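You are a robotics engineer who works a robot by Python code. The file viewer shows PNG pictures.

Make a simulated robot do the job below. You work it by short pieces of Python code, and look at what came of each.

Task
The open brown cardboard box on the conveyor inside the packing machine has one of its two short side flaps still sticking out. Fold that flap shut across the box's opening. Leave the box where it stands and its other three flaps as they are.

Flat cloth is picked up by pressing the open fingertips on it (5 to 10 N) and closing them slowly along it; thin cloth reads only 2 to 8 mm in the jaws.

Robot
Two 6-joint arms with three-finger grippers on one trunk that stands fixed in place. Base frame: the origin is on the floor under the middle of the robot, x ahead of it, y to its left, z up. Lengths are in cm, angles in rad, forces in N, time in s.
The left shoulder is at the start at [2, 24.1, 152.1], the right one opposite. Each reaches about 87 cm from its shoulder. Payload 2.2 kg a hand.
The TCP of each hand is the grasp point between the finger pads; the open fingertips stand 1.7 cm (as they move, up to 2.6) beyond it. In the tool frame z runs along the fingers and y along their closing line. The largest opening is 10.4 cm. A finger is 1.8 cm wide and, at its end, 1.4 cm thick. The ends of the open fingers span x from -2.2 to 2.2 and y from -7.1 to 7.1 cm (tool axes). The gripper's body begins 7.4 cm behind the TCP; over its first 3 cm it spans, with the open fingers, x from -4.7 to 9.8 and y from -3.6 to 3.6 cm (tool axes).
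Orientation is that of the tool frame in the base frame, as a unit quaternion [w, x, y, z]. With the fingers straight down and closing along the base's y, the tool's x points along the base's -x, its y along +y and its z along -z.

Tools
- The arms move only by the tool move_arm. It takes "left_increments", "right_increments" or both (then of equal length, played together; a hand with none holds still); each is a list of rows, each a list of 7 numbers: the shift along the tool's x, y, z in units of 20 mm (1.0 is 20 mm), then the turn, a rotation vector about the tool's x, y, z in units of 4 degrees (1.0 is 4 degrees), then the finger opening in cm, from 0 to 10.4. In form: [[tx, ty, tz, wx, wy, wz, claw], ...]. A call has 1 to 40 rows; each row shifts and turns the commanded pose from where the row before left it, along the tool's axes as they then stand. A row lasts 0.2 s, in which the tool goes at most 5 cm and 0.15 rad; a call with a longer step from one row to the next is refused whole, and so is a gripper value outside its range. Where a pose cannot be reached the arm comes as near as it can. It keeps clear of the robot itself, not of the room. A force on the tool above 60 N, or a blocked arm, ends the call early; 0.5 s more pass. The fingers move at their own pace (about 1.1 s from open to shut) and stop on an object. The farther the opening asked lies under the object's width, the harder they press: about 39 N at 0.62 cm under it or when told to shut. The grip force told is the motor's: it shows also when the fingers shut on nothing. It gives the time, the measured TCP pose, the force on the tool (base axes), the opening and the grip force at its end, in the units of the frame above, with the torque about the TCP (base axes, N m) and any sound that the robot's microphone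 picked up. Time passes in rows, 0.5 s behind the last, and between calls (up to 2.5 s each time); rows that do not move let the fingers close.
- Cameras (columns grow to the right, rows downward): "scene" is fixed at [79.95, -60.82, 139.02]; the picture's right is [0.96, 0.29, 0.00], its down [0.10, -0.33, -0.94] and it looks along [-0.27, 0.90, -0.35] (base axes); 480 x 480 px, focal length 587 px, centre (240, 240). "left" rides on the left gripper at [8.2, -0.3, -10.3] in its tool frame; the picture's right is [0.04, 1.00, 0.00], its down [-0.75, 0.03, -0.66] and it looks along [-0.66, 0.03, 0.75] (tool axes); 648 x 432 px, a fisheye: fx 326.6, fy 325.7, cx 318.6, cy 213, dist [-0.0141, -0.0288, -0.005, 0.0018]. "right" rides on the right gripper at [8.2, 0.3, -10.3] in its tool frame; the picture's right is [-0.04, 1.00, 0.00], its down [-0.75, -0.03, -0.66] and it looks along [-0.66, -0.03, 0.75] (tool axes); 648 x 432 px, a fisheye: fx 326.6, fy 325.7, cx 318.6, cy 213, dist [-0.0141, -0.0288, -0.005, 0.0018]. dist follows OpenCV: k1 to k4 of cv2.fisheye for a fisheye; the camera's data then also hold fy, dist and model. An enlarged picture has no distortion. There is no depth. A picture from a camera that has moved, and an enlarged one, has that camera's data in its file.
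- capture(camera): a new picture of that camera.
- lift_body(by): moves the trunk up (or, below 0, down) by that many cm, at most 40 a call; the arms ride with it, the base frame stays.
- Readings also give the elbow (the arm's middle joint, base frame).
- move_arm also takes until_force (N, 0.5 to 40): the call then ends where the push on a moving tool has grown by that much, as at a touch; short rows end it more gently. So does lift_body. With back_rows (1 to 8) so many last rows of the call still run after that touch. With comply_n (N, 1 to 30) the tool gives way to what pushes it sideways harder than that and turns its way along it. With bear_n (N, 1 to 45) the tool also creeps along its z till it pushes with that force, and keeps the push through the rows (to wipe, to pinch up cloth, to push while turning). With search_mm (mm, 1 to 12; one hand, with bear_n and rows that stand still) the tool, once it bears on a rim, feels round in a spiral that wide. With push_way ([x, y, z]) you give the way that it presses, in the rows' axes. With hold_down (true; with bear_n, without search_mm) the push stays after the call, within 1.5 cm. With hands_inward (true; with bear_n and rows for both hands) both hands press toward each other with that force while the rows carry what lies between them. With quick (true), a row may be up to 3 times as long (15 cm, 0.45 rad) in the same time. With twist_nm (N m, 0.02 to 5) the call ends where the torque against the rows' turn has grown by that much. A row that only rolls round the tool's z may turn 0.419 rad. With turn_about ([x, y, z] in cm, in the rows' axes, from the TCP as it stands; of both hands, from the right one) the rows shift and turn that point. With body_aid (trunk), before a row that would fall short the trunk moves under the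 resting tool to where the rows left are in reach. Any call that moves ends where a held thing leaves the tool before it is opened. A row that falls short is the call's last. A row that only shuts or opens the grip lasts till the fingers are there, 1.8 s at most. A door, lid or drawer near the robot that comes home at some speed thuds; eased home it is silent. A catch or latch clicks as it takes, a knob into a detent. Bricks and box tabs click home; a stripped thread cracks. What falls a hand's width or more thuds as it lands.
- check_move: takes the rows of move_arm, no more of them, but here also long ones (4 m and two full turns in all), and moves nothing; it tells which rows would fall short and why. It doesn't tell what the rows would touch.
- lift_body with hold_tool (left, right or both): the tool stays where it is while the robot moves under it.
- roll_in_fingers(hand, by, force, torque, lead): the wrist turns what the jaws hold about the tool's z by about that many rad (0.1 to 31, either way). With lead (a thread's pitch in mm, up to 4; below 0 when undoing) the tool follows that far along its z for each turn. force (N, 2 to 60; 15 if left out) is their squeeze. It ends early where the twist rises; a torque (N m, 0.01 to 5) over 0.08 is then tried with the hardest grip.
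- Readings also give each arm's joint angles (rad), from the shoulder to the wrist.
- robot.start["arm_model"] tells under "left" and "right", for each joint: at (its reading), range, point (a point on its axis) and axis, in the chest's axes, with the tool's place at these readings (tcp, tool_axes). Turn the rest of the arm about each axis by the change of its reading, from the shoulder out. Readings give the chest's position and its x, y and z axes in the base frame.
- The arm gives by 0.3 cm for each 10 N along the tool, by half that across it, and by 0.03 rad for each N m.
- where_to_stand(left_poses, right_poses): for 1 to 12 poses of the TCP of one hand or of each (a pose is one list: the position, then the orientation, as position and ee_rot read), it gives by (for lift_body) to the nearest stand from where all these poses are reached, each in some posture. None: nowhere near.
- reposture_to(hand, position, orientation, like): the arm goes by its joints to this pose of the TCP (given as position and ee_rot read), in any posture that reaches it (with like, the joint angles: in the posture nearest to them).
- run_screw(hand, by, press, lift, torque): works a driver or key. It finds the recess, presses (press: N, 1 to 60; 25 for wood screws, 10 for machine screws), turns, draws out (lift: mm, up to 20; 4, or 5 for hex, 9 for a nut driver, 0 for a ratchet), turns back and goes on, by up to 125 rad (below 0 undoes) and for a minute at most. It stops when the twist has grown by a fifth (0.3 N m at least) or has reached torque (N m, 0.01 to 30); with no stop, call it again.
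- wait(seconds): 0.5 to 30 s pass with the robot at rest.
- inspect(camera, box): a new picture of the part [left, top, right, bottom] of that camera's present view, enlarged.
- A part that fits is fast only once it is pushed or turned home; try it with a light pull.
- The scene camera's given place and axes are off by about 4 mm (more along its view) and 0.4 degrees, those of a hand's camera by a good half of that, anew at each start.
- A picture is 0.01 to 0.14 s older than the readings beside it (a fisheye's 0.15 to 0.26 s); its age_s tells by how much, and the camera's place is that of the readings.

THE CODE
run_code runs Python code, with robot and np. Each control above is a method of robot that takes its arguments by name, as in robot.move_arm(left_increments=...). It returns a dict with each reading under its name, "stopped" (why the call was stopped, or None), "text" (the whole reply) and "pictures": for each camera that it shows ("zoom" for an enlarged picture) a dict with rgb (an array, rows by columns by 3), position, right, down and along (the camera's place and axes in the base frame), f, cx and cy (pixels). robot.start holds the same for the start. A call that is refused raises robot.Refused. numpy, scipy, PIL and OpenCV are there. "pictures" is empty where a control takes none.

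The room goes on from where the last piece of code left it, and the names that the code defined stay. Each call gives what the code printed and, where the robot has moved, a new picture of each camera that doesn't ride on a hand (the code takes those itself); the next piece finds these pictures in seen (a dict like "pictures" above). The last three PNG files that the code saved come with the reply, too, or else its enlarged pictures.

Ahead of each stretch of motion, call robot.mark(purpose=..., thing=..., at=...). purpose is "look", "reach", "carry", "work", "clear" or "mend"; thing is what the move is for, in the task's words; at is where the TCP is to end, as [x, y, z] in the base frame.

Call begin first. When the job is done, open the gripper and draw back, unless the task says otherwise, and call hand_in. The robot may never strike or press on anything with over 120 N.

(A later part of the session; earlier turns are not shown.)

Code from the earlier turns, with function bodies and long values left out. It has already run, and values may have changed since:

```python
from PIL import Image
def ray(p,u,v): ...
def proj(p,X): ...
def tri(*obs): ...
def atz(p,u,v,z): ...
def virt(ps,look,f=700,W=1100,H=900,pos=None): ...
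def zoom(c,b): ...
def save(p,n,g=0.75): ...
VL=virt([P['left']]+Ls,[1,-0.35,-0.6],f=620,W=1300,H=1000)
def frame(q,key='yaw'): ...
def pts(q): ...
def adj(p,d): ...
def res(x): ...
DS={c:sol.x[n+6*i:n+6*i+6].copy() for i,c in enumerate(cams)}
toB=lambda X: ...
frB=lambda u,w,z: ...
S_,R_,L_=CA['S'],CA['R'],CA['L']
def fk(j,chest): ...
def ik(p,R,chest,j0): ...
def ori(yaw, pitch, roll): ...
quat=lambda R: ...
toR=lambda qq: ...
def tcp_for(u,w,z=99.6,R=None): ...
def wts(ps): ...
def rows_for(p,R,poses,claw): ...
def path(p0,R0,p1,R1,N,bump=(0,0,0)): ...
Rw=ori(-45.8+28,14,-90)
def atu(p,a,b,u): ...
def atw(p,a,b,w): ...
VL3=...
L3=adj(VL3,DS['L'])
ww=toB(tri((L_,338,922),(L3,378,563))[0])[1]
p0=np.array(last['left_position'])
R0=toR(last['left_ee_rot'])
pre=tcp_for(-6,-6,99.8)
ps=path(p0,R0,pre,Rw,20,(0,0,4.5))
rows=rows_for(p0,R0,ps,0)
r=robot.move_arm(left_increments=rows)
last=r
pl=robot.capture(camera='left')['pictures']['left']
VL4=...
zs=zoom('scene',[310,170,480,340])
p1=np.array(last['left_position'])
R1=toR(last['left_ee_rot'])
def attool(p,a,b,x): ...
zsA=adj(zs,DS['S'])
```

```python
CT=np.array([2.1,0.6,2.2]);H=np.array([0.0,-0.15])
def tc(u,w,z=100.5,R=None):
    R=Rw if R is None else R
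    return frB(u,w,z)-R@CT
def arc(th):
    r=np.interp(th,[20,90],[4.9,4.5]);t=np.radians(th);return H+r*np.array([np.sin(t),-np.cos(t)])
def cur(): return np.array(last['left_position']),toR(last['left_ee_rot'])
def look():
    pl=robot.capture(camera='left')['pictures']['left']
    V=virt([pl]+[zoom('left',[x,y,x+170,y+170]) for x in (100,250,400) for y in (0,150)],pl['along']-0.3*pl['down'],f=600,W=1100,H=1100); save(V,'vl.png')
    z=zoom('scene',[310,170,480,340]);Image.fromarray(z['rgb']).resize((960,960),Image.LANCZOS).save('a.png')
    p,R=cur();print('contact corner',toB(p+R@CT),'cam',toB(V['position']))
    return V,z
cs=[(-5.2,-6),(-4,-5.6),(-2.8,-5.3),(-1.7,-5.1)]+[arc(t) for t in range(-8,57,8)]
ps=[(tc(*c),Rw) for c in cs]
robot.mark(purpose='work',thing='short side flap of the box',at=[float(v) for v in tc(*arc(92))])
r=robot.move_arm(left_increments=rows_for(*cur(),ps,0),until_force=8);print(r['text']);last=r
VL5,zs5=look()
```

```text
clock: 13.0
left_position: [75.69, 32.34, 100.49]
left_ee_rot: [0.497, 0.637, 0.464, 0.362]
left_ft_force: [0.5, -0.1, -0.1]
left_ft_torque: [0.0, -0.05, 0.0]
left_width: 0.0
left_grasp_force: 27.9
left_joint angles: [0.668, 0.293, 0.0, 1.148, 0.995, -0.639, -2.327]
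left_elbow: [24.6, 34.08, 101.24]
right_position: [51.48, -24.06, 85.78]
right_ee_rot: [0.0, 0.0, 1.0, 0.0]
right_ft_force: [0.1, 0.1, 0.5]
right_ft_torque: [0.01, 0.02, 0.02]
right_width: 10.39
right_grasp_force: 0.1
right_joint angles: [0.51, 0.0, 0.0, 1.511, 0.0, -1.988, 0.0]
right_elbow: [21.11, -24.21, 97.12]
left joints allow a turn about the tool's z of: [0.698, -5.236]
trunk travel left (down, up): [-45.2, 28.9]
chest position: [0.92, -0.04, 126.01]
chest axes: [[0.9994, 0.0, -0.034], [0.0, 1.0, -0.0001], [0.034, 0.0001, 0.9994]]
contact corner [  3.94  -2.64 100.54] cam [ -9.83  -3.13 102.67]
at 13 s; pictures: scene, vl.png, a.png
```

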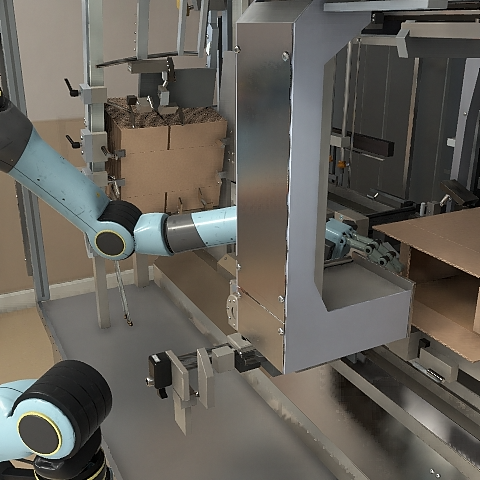

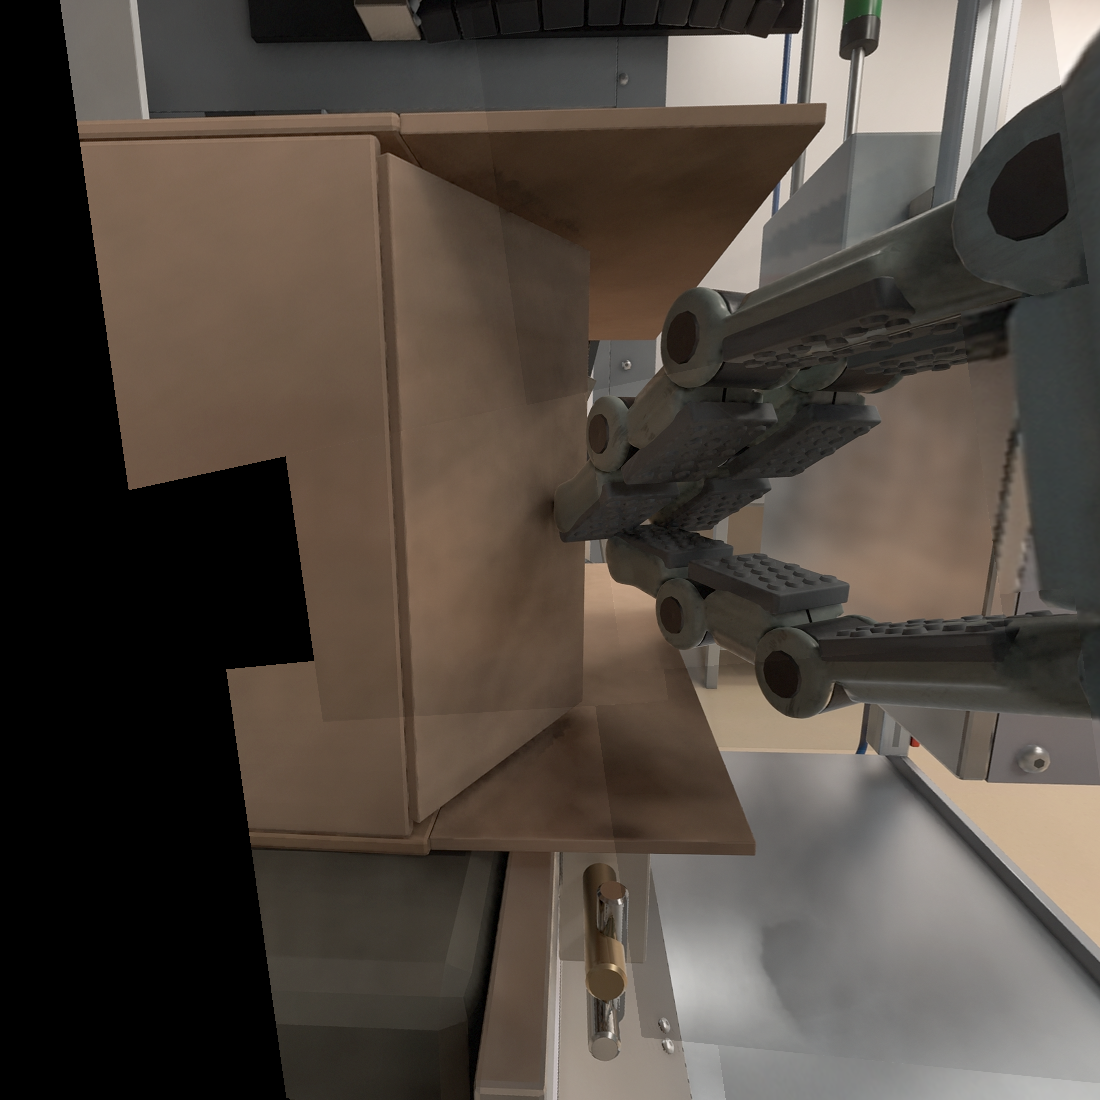

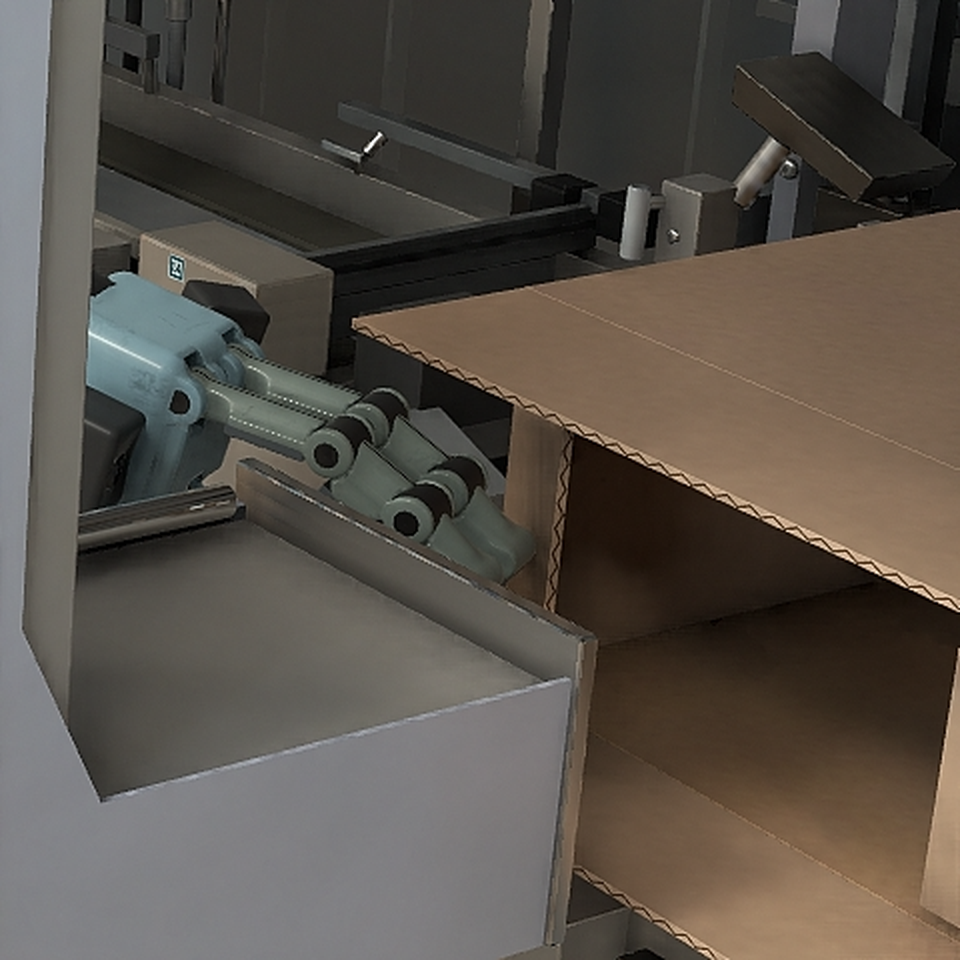

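```python
for nme,ob in dict(hT=[(VL4,391,239),(VL5,378,136)],hB=[(VL4,412,664),(VL5,411,836)],top=[(VL4,638,224),(VL5,825,103)],bot=[(VL4,629,669),(VL5,755,854)],topH=[(VL4,402,226),(VL5,399,114)]).items():
    X,e=tri(*ob);print(nme,toB(X),e)
print('free edge',toB(atz(VL5,589,250,106.8)),toB(atz(VL5,582,703,95.1)))
z5=adj(zs5,DS['S'])
X,e=tri((VL5,587,400),(z5,555/2,520/2));print(toB(X),e)
for th in (56,80,85,90,95,100):
    t=np.radians(th);print(th,[2*proj(z5,frB(6.25*np.sin(t)+0.1,-0.15-6.25*np.cos(t),z)) for z in (100,103)])
```

```text
hT [  0.54   0.06 107.09] [0.07 0.07]
hB [ 0.64  0.19 94.6 ] [0.05 0.05]
top [  0.83  -6.8  107.48] [0.04 0.04]
bot [ 0.67 -6.63 94.51] [0.08 0.08]
topH [  0.71  -0.22 107.46] [0.05 0.05]
free edge [  5.84  -3.22 106.8 ] [ 5.67 -3.18 95.1 ]
[  5.99  -3.46 102.83] [0.52 0.52]
56 [array([531.51, 585.83]), array([541.36, 490.52])]
80 [array([618.03, 582.81]), array([628.79, 487.67])]
85 [array([633.82, 580.35]), array([644.74, 485.35])]
90 [array([648.52, 577.3 ]), array([659.57, 482.48])]
95 [array([661.99, 573.7 ]), array([673.16, 479.08])]
100 [array([674.14, 569.58]), array([685.4, 475.2])]
at 13 s; pictures: none, as the robot has not moved
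```

```python
ps=[(tc(*arc(t)),Rw) for t in (62,68,74,80,86,91)]
robot.mark(purpose='work',thing='short side flap of the box',at=[float(v) for v in ps[-1][0]])
r=robot.move_arm(left_increments=rows_for(*cur(),ps,0),until_force=8);print(r['text']);last=r
VL6,zs6=look()
```

```text
clock: 14.6
left_position: [77.9, 33.62, 100.42]
left_ee_rot: [0.497, 0.635, 0.467, 0.363]
left_ft_force: [-0.6, 0.1, 0.5]
left_ft_torque: [0.03, -0.02, -0.03]
left_width: 0.0
left_grasp_force: 27.3
left_joint angles: [0.761, 0.293, 0.0, 0.983, 1.082, -0.613, -2.452]
left_elbow: [27.03, 33.97, 103.54]
right_position: [51.49, -24.07, 85.78]
right_ee_rot: [0.0, 0.0, 1.0, 0.0]
right_ft_force: [-0.3, -0.1, 0.4]
right_ft_torque: [0.01, -0.02, 0.02]
right_width: 10.39
right_grasp_force: 0.1
right_joint angles: [0.51, 0.0, 0.0, 1.511, 0.0, -1.988, 0.0]
right_elbow: [21.11, -24.21, 97.12]
left joints allow a turn about the tool's z of: [0.524, -5.411]
trunk travel left (down, up): [-45.2, 28.9]
chest position: [0.92, -0.05, 126.01]
chest axes: [[0.9994, 0.0, -0.0341], [0.0, 1.0, 0.0], [0.0341, 0.0, 0.9994]]
heard: thud
contact corner [  4.55  -0.16 100.46] cam [ -9.31  -0.68 102.64]
at 15 s; pictures: scene, vl.png, a.png
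```

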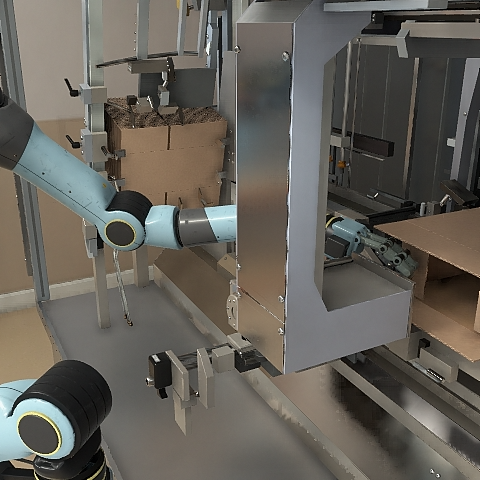

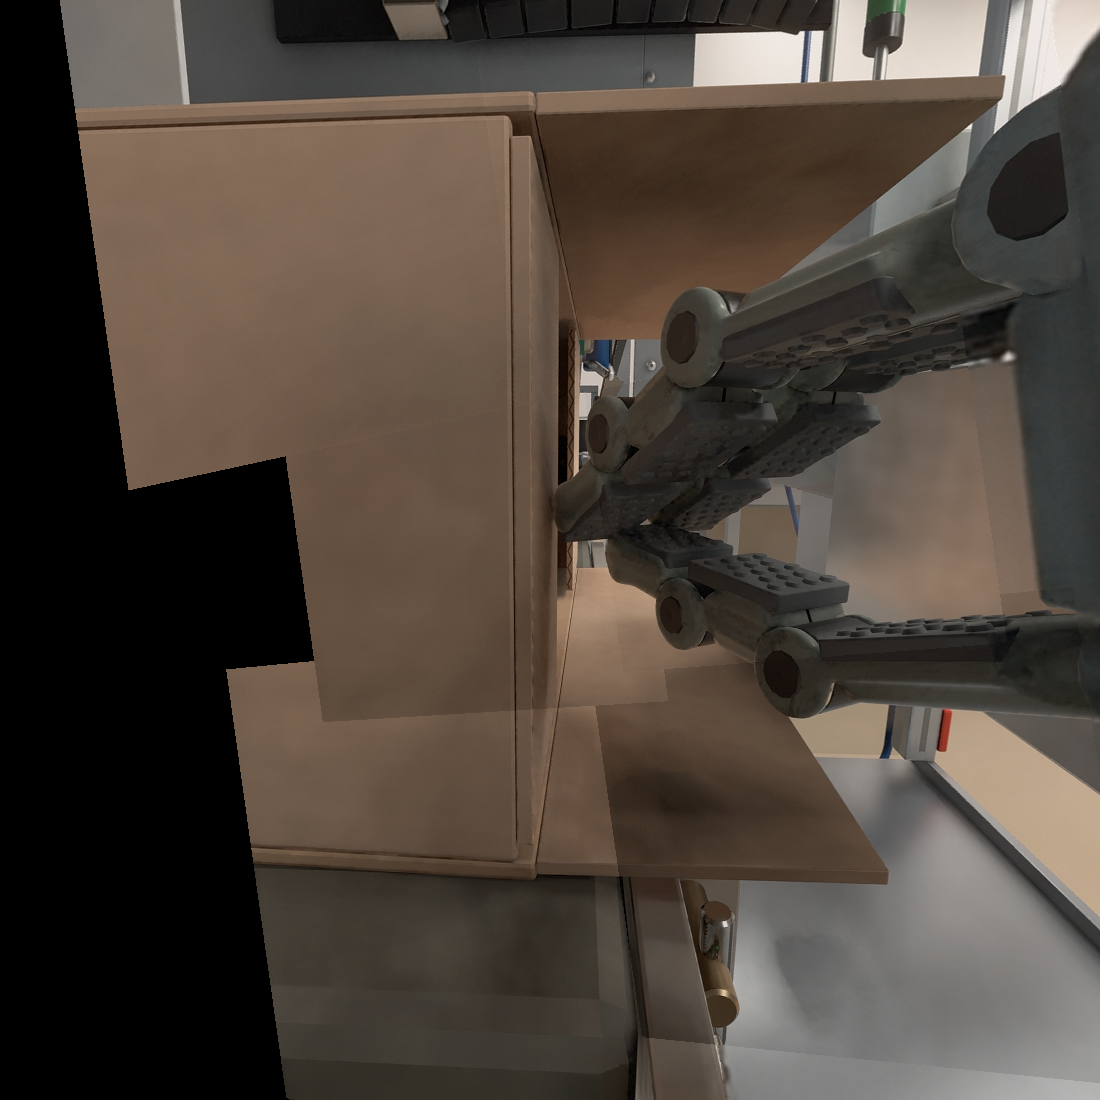

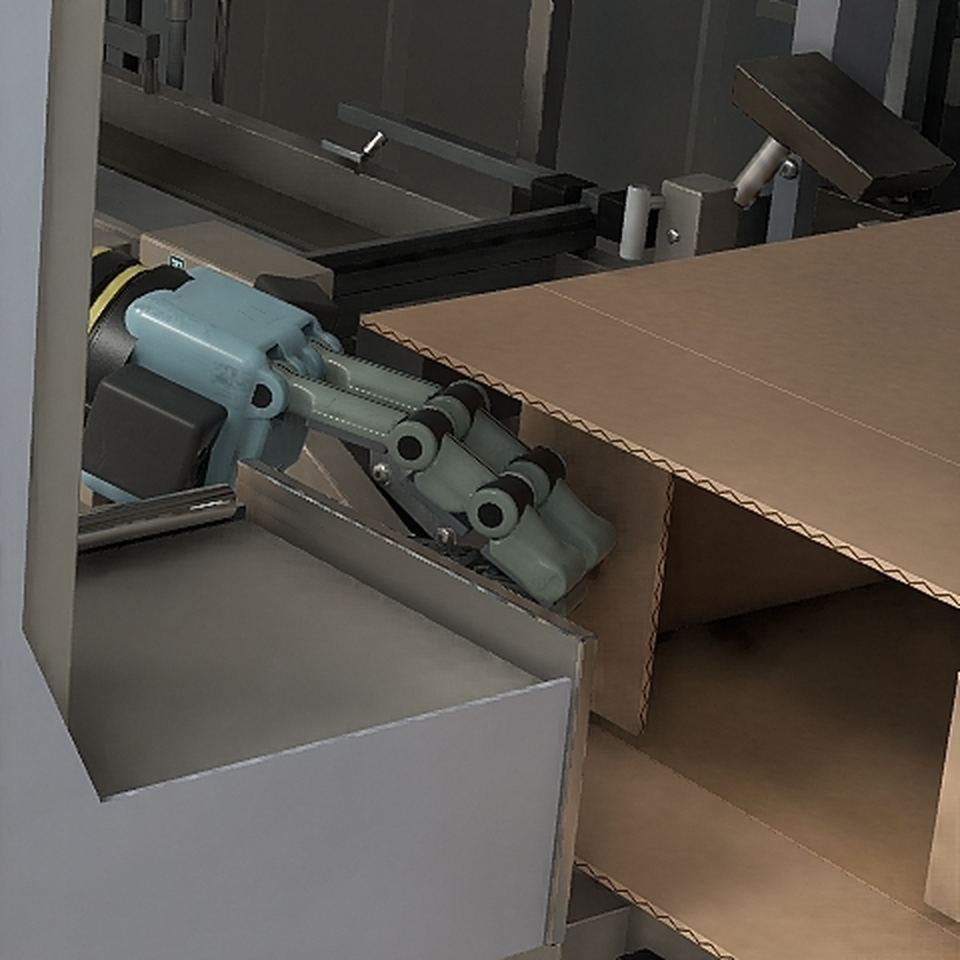

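```python
p,R=cur()
end=tc(-7,-6.8,101.5)
ps=path(p,R,end,Rw,8)
robot.mark(purpose='clear',thing='short side flap of the box',at=[float(v) for v in end])
r=robot.move_arm(left_increments=rows_for(p,R,ps,0));print(r['text']);last=r
VL7,zs7=look()
```

```text
clock: 16.6
left_position: [65.1, 37.41, 101.29]
left_ee_rot: [0.497, 0.637, 0.463, 0.365]
left_ft_force: [0.3, 0.4, 0.4]
left_ft_torque: [0.0, -0.02, -0.02]
left_width: 0.0
left_grasp_force: 27.7
left_joint angles: [0.335, 0.555, 0.0, 1.585, 1.068, -0.627, -2.075]
left_elbow: [14.53, 42.06, 98.96]
right_position: [51.47, -24.07, 85.8]
right_ee_rot: [0.0, 0.0, 1.0, 0.0]
right_ft_force: [-0.1, -0.3, -0.3]
right_ft_torque: [-0.05, 0.0, -0.05]
right_width: 10.39
right_grasp_force: 0.2
right_joint angles: [0.51, 0.0, 0.0, 1.511, 0.0, -1.988, 0.0]
right_elbow: [21.11, -24.21, 97.12]
left joints allow a turn about the tool's z of: [0.873, -5.061]
trunk travel left (down, up): [-45.2, 28.9]
chest position: [0.9, -0.04, 126.01]
chest axes: [[0.9994, -0.0001, -0.0339], [0.0001, 1.0, -0.0001], [0.0339, 0.0001, 0.9994]]
contact corner [ -7.08  -6.7  101.35] cam [-20.9   -7.35 103.43]
at 17 s; pictures: scene, vl.png, a.png
```

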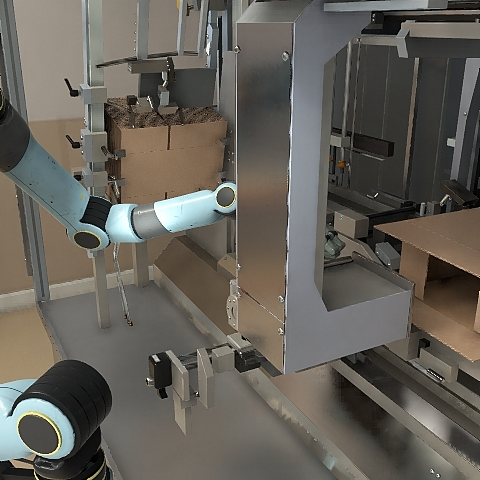

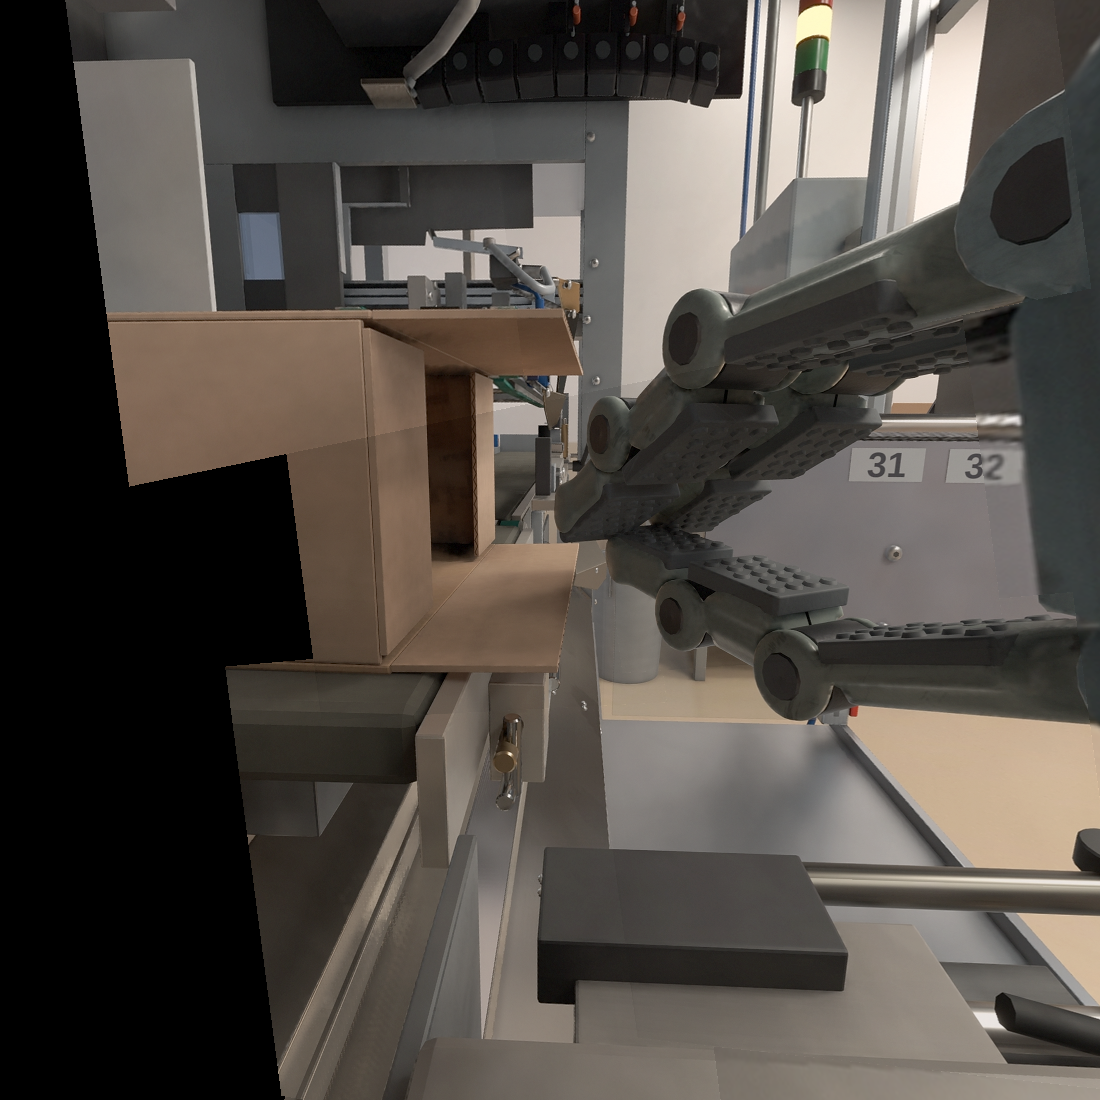

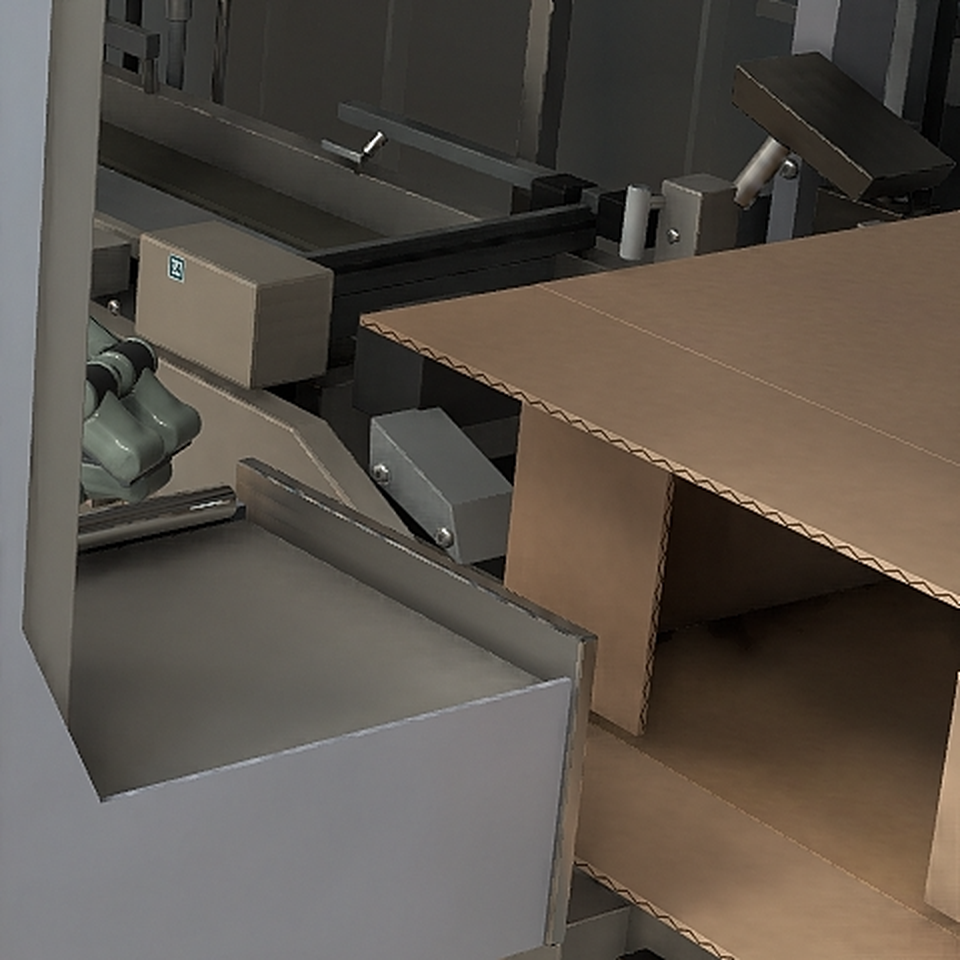

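```python
p,R=cur()
end=tc(-12.5,-13,107.5)
ps=path(p,R,end,Rw,8)
rows=rows_for(p,R,ps,[0,0]+[10.4]*6)
j,e=ik(end,Rw,np.array(last['chest position']),last['left_joint angles']);el=toB(fk(j,np.array(last['chest position']))[2][3]);print(el,e)
ck=robot.check_move(left_increments=rows)['text'];print(ck)
if el[0]>-58 and 'every row' in ck:
    robot.mark(purpose='clear',thing='short side flap of the box',at=[float(v) for v in end])
    r=robot.move_arm(left_increments=rows);print(r['text']);last=r
    VL8,zs8=look()
    z8=adj(zs8,DS['S'])
    print('box corner shift',toB(atz(z8,361/2,314/2,107.06))-toB(atz(z8,353/2,318/2,107.06)))
```

```text
[-57.83 -41.86 104.51] 3.971915467474981e-14
every row is in reach
clock: 18.6
left_position: [56.83, 36.93, 107.52]
left_ee_rot: [0.496, 0.636, 0.464, 0.365]
left_ft_force: [0.5, 0.7, -0.2]
left_ft_torque: [0.01, -0.02, -0.02]
left_width: 10.36
left_grasp_force: 0.0
left_joint angles: [0.099, 0.883, 0.0, 1.979, 0.906, -0.559, -1.534]
left_elbow: [7.2, 50.79, 104.32]
right_position: [51.47, -24.07, 85.79]
right_ee_rot: [0.0, 0.0, 1.0, 0.0]
right_ft_force: [-0.3, -0.6, 0.0]
right_ft_torque: [-0.02, 0.01, 0.0]
right_width: 10.39
right_grasp_force: 0.0
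right_joint angles: [0.51, 0.0, 0.0, 1.511, 0.0, -1.988, 0.0]
right_elbow: [21.11, -24.21, 97.12]
left joints allow a turn about the tool's z of: [1.396, -4.538]
trunk travel left (down, up): [-45.2, 28.9]
chest position: [0.9, -0.04, 126.01]
chest axes: [[0.9994, 0.0, -0.0339], [0.0, 1.0, -0.0001], [0.0339, 0.0001, 0.9994]]
contact corner [-12.51 -12.96 107.58] cam [-26.37 -13.51 109.8 ]
box corner shift [-0.19  0.45  0.  ]
at 19 s; pictures: scene, vl.png, a.png
```

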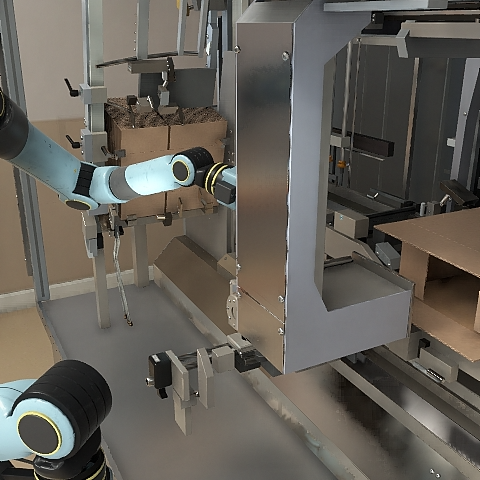

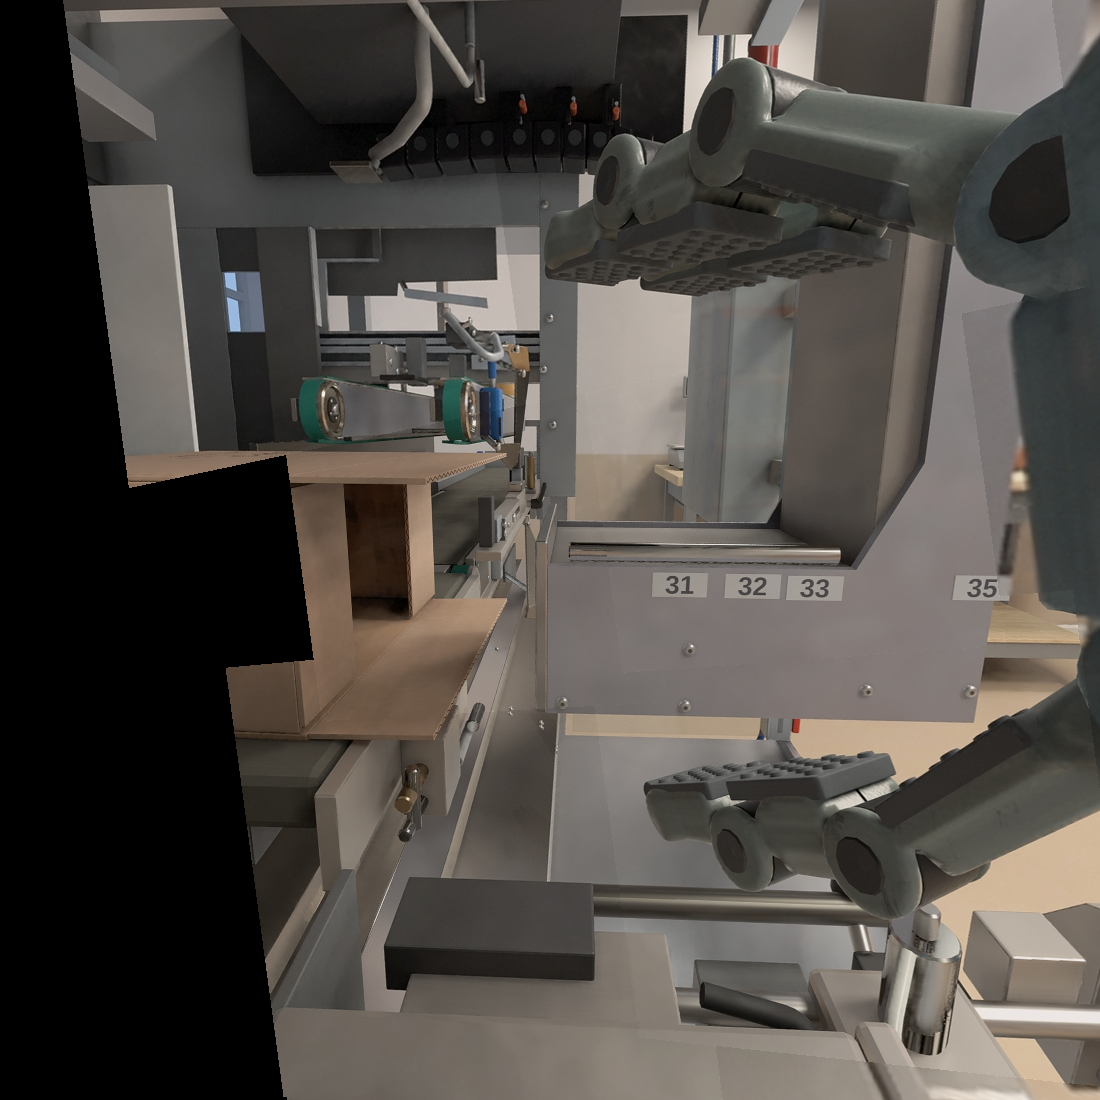

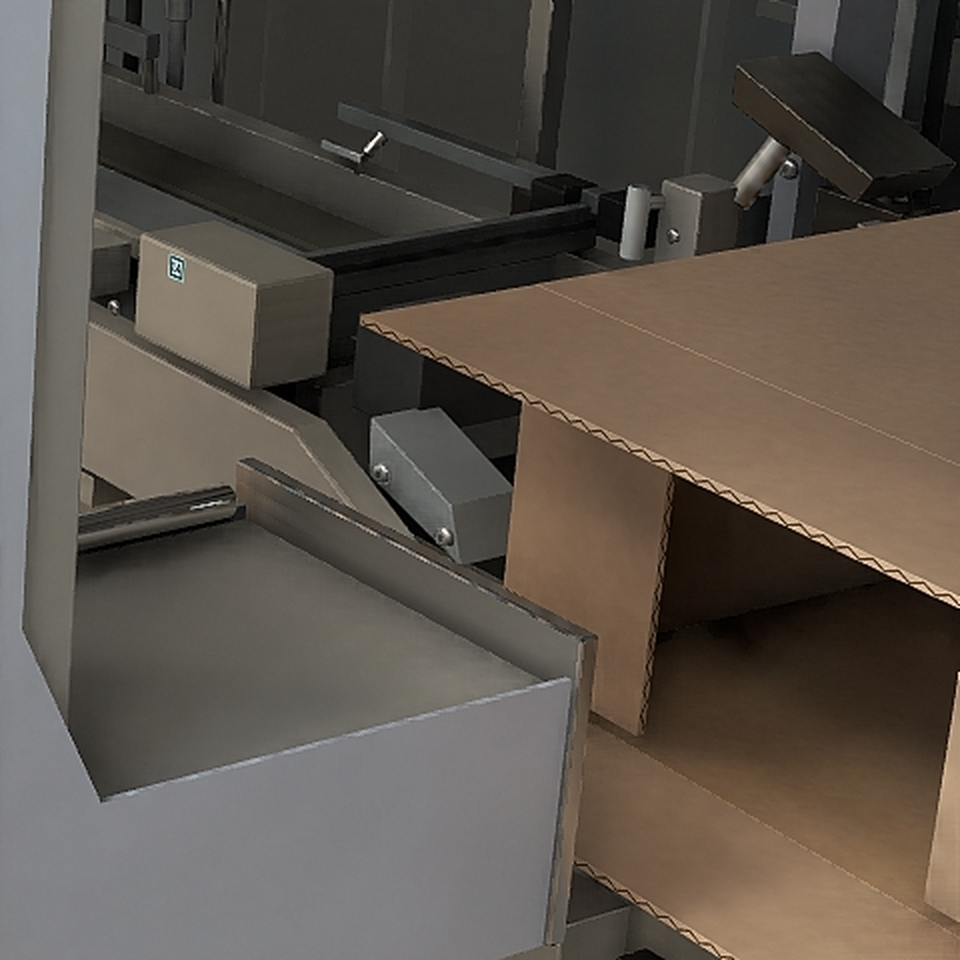

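Request:
hand_in()

```text
Handed in.
```

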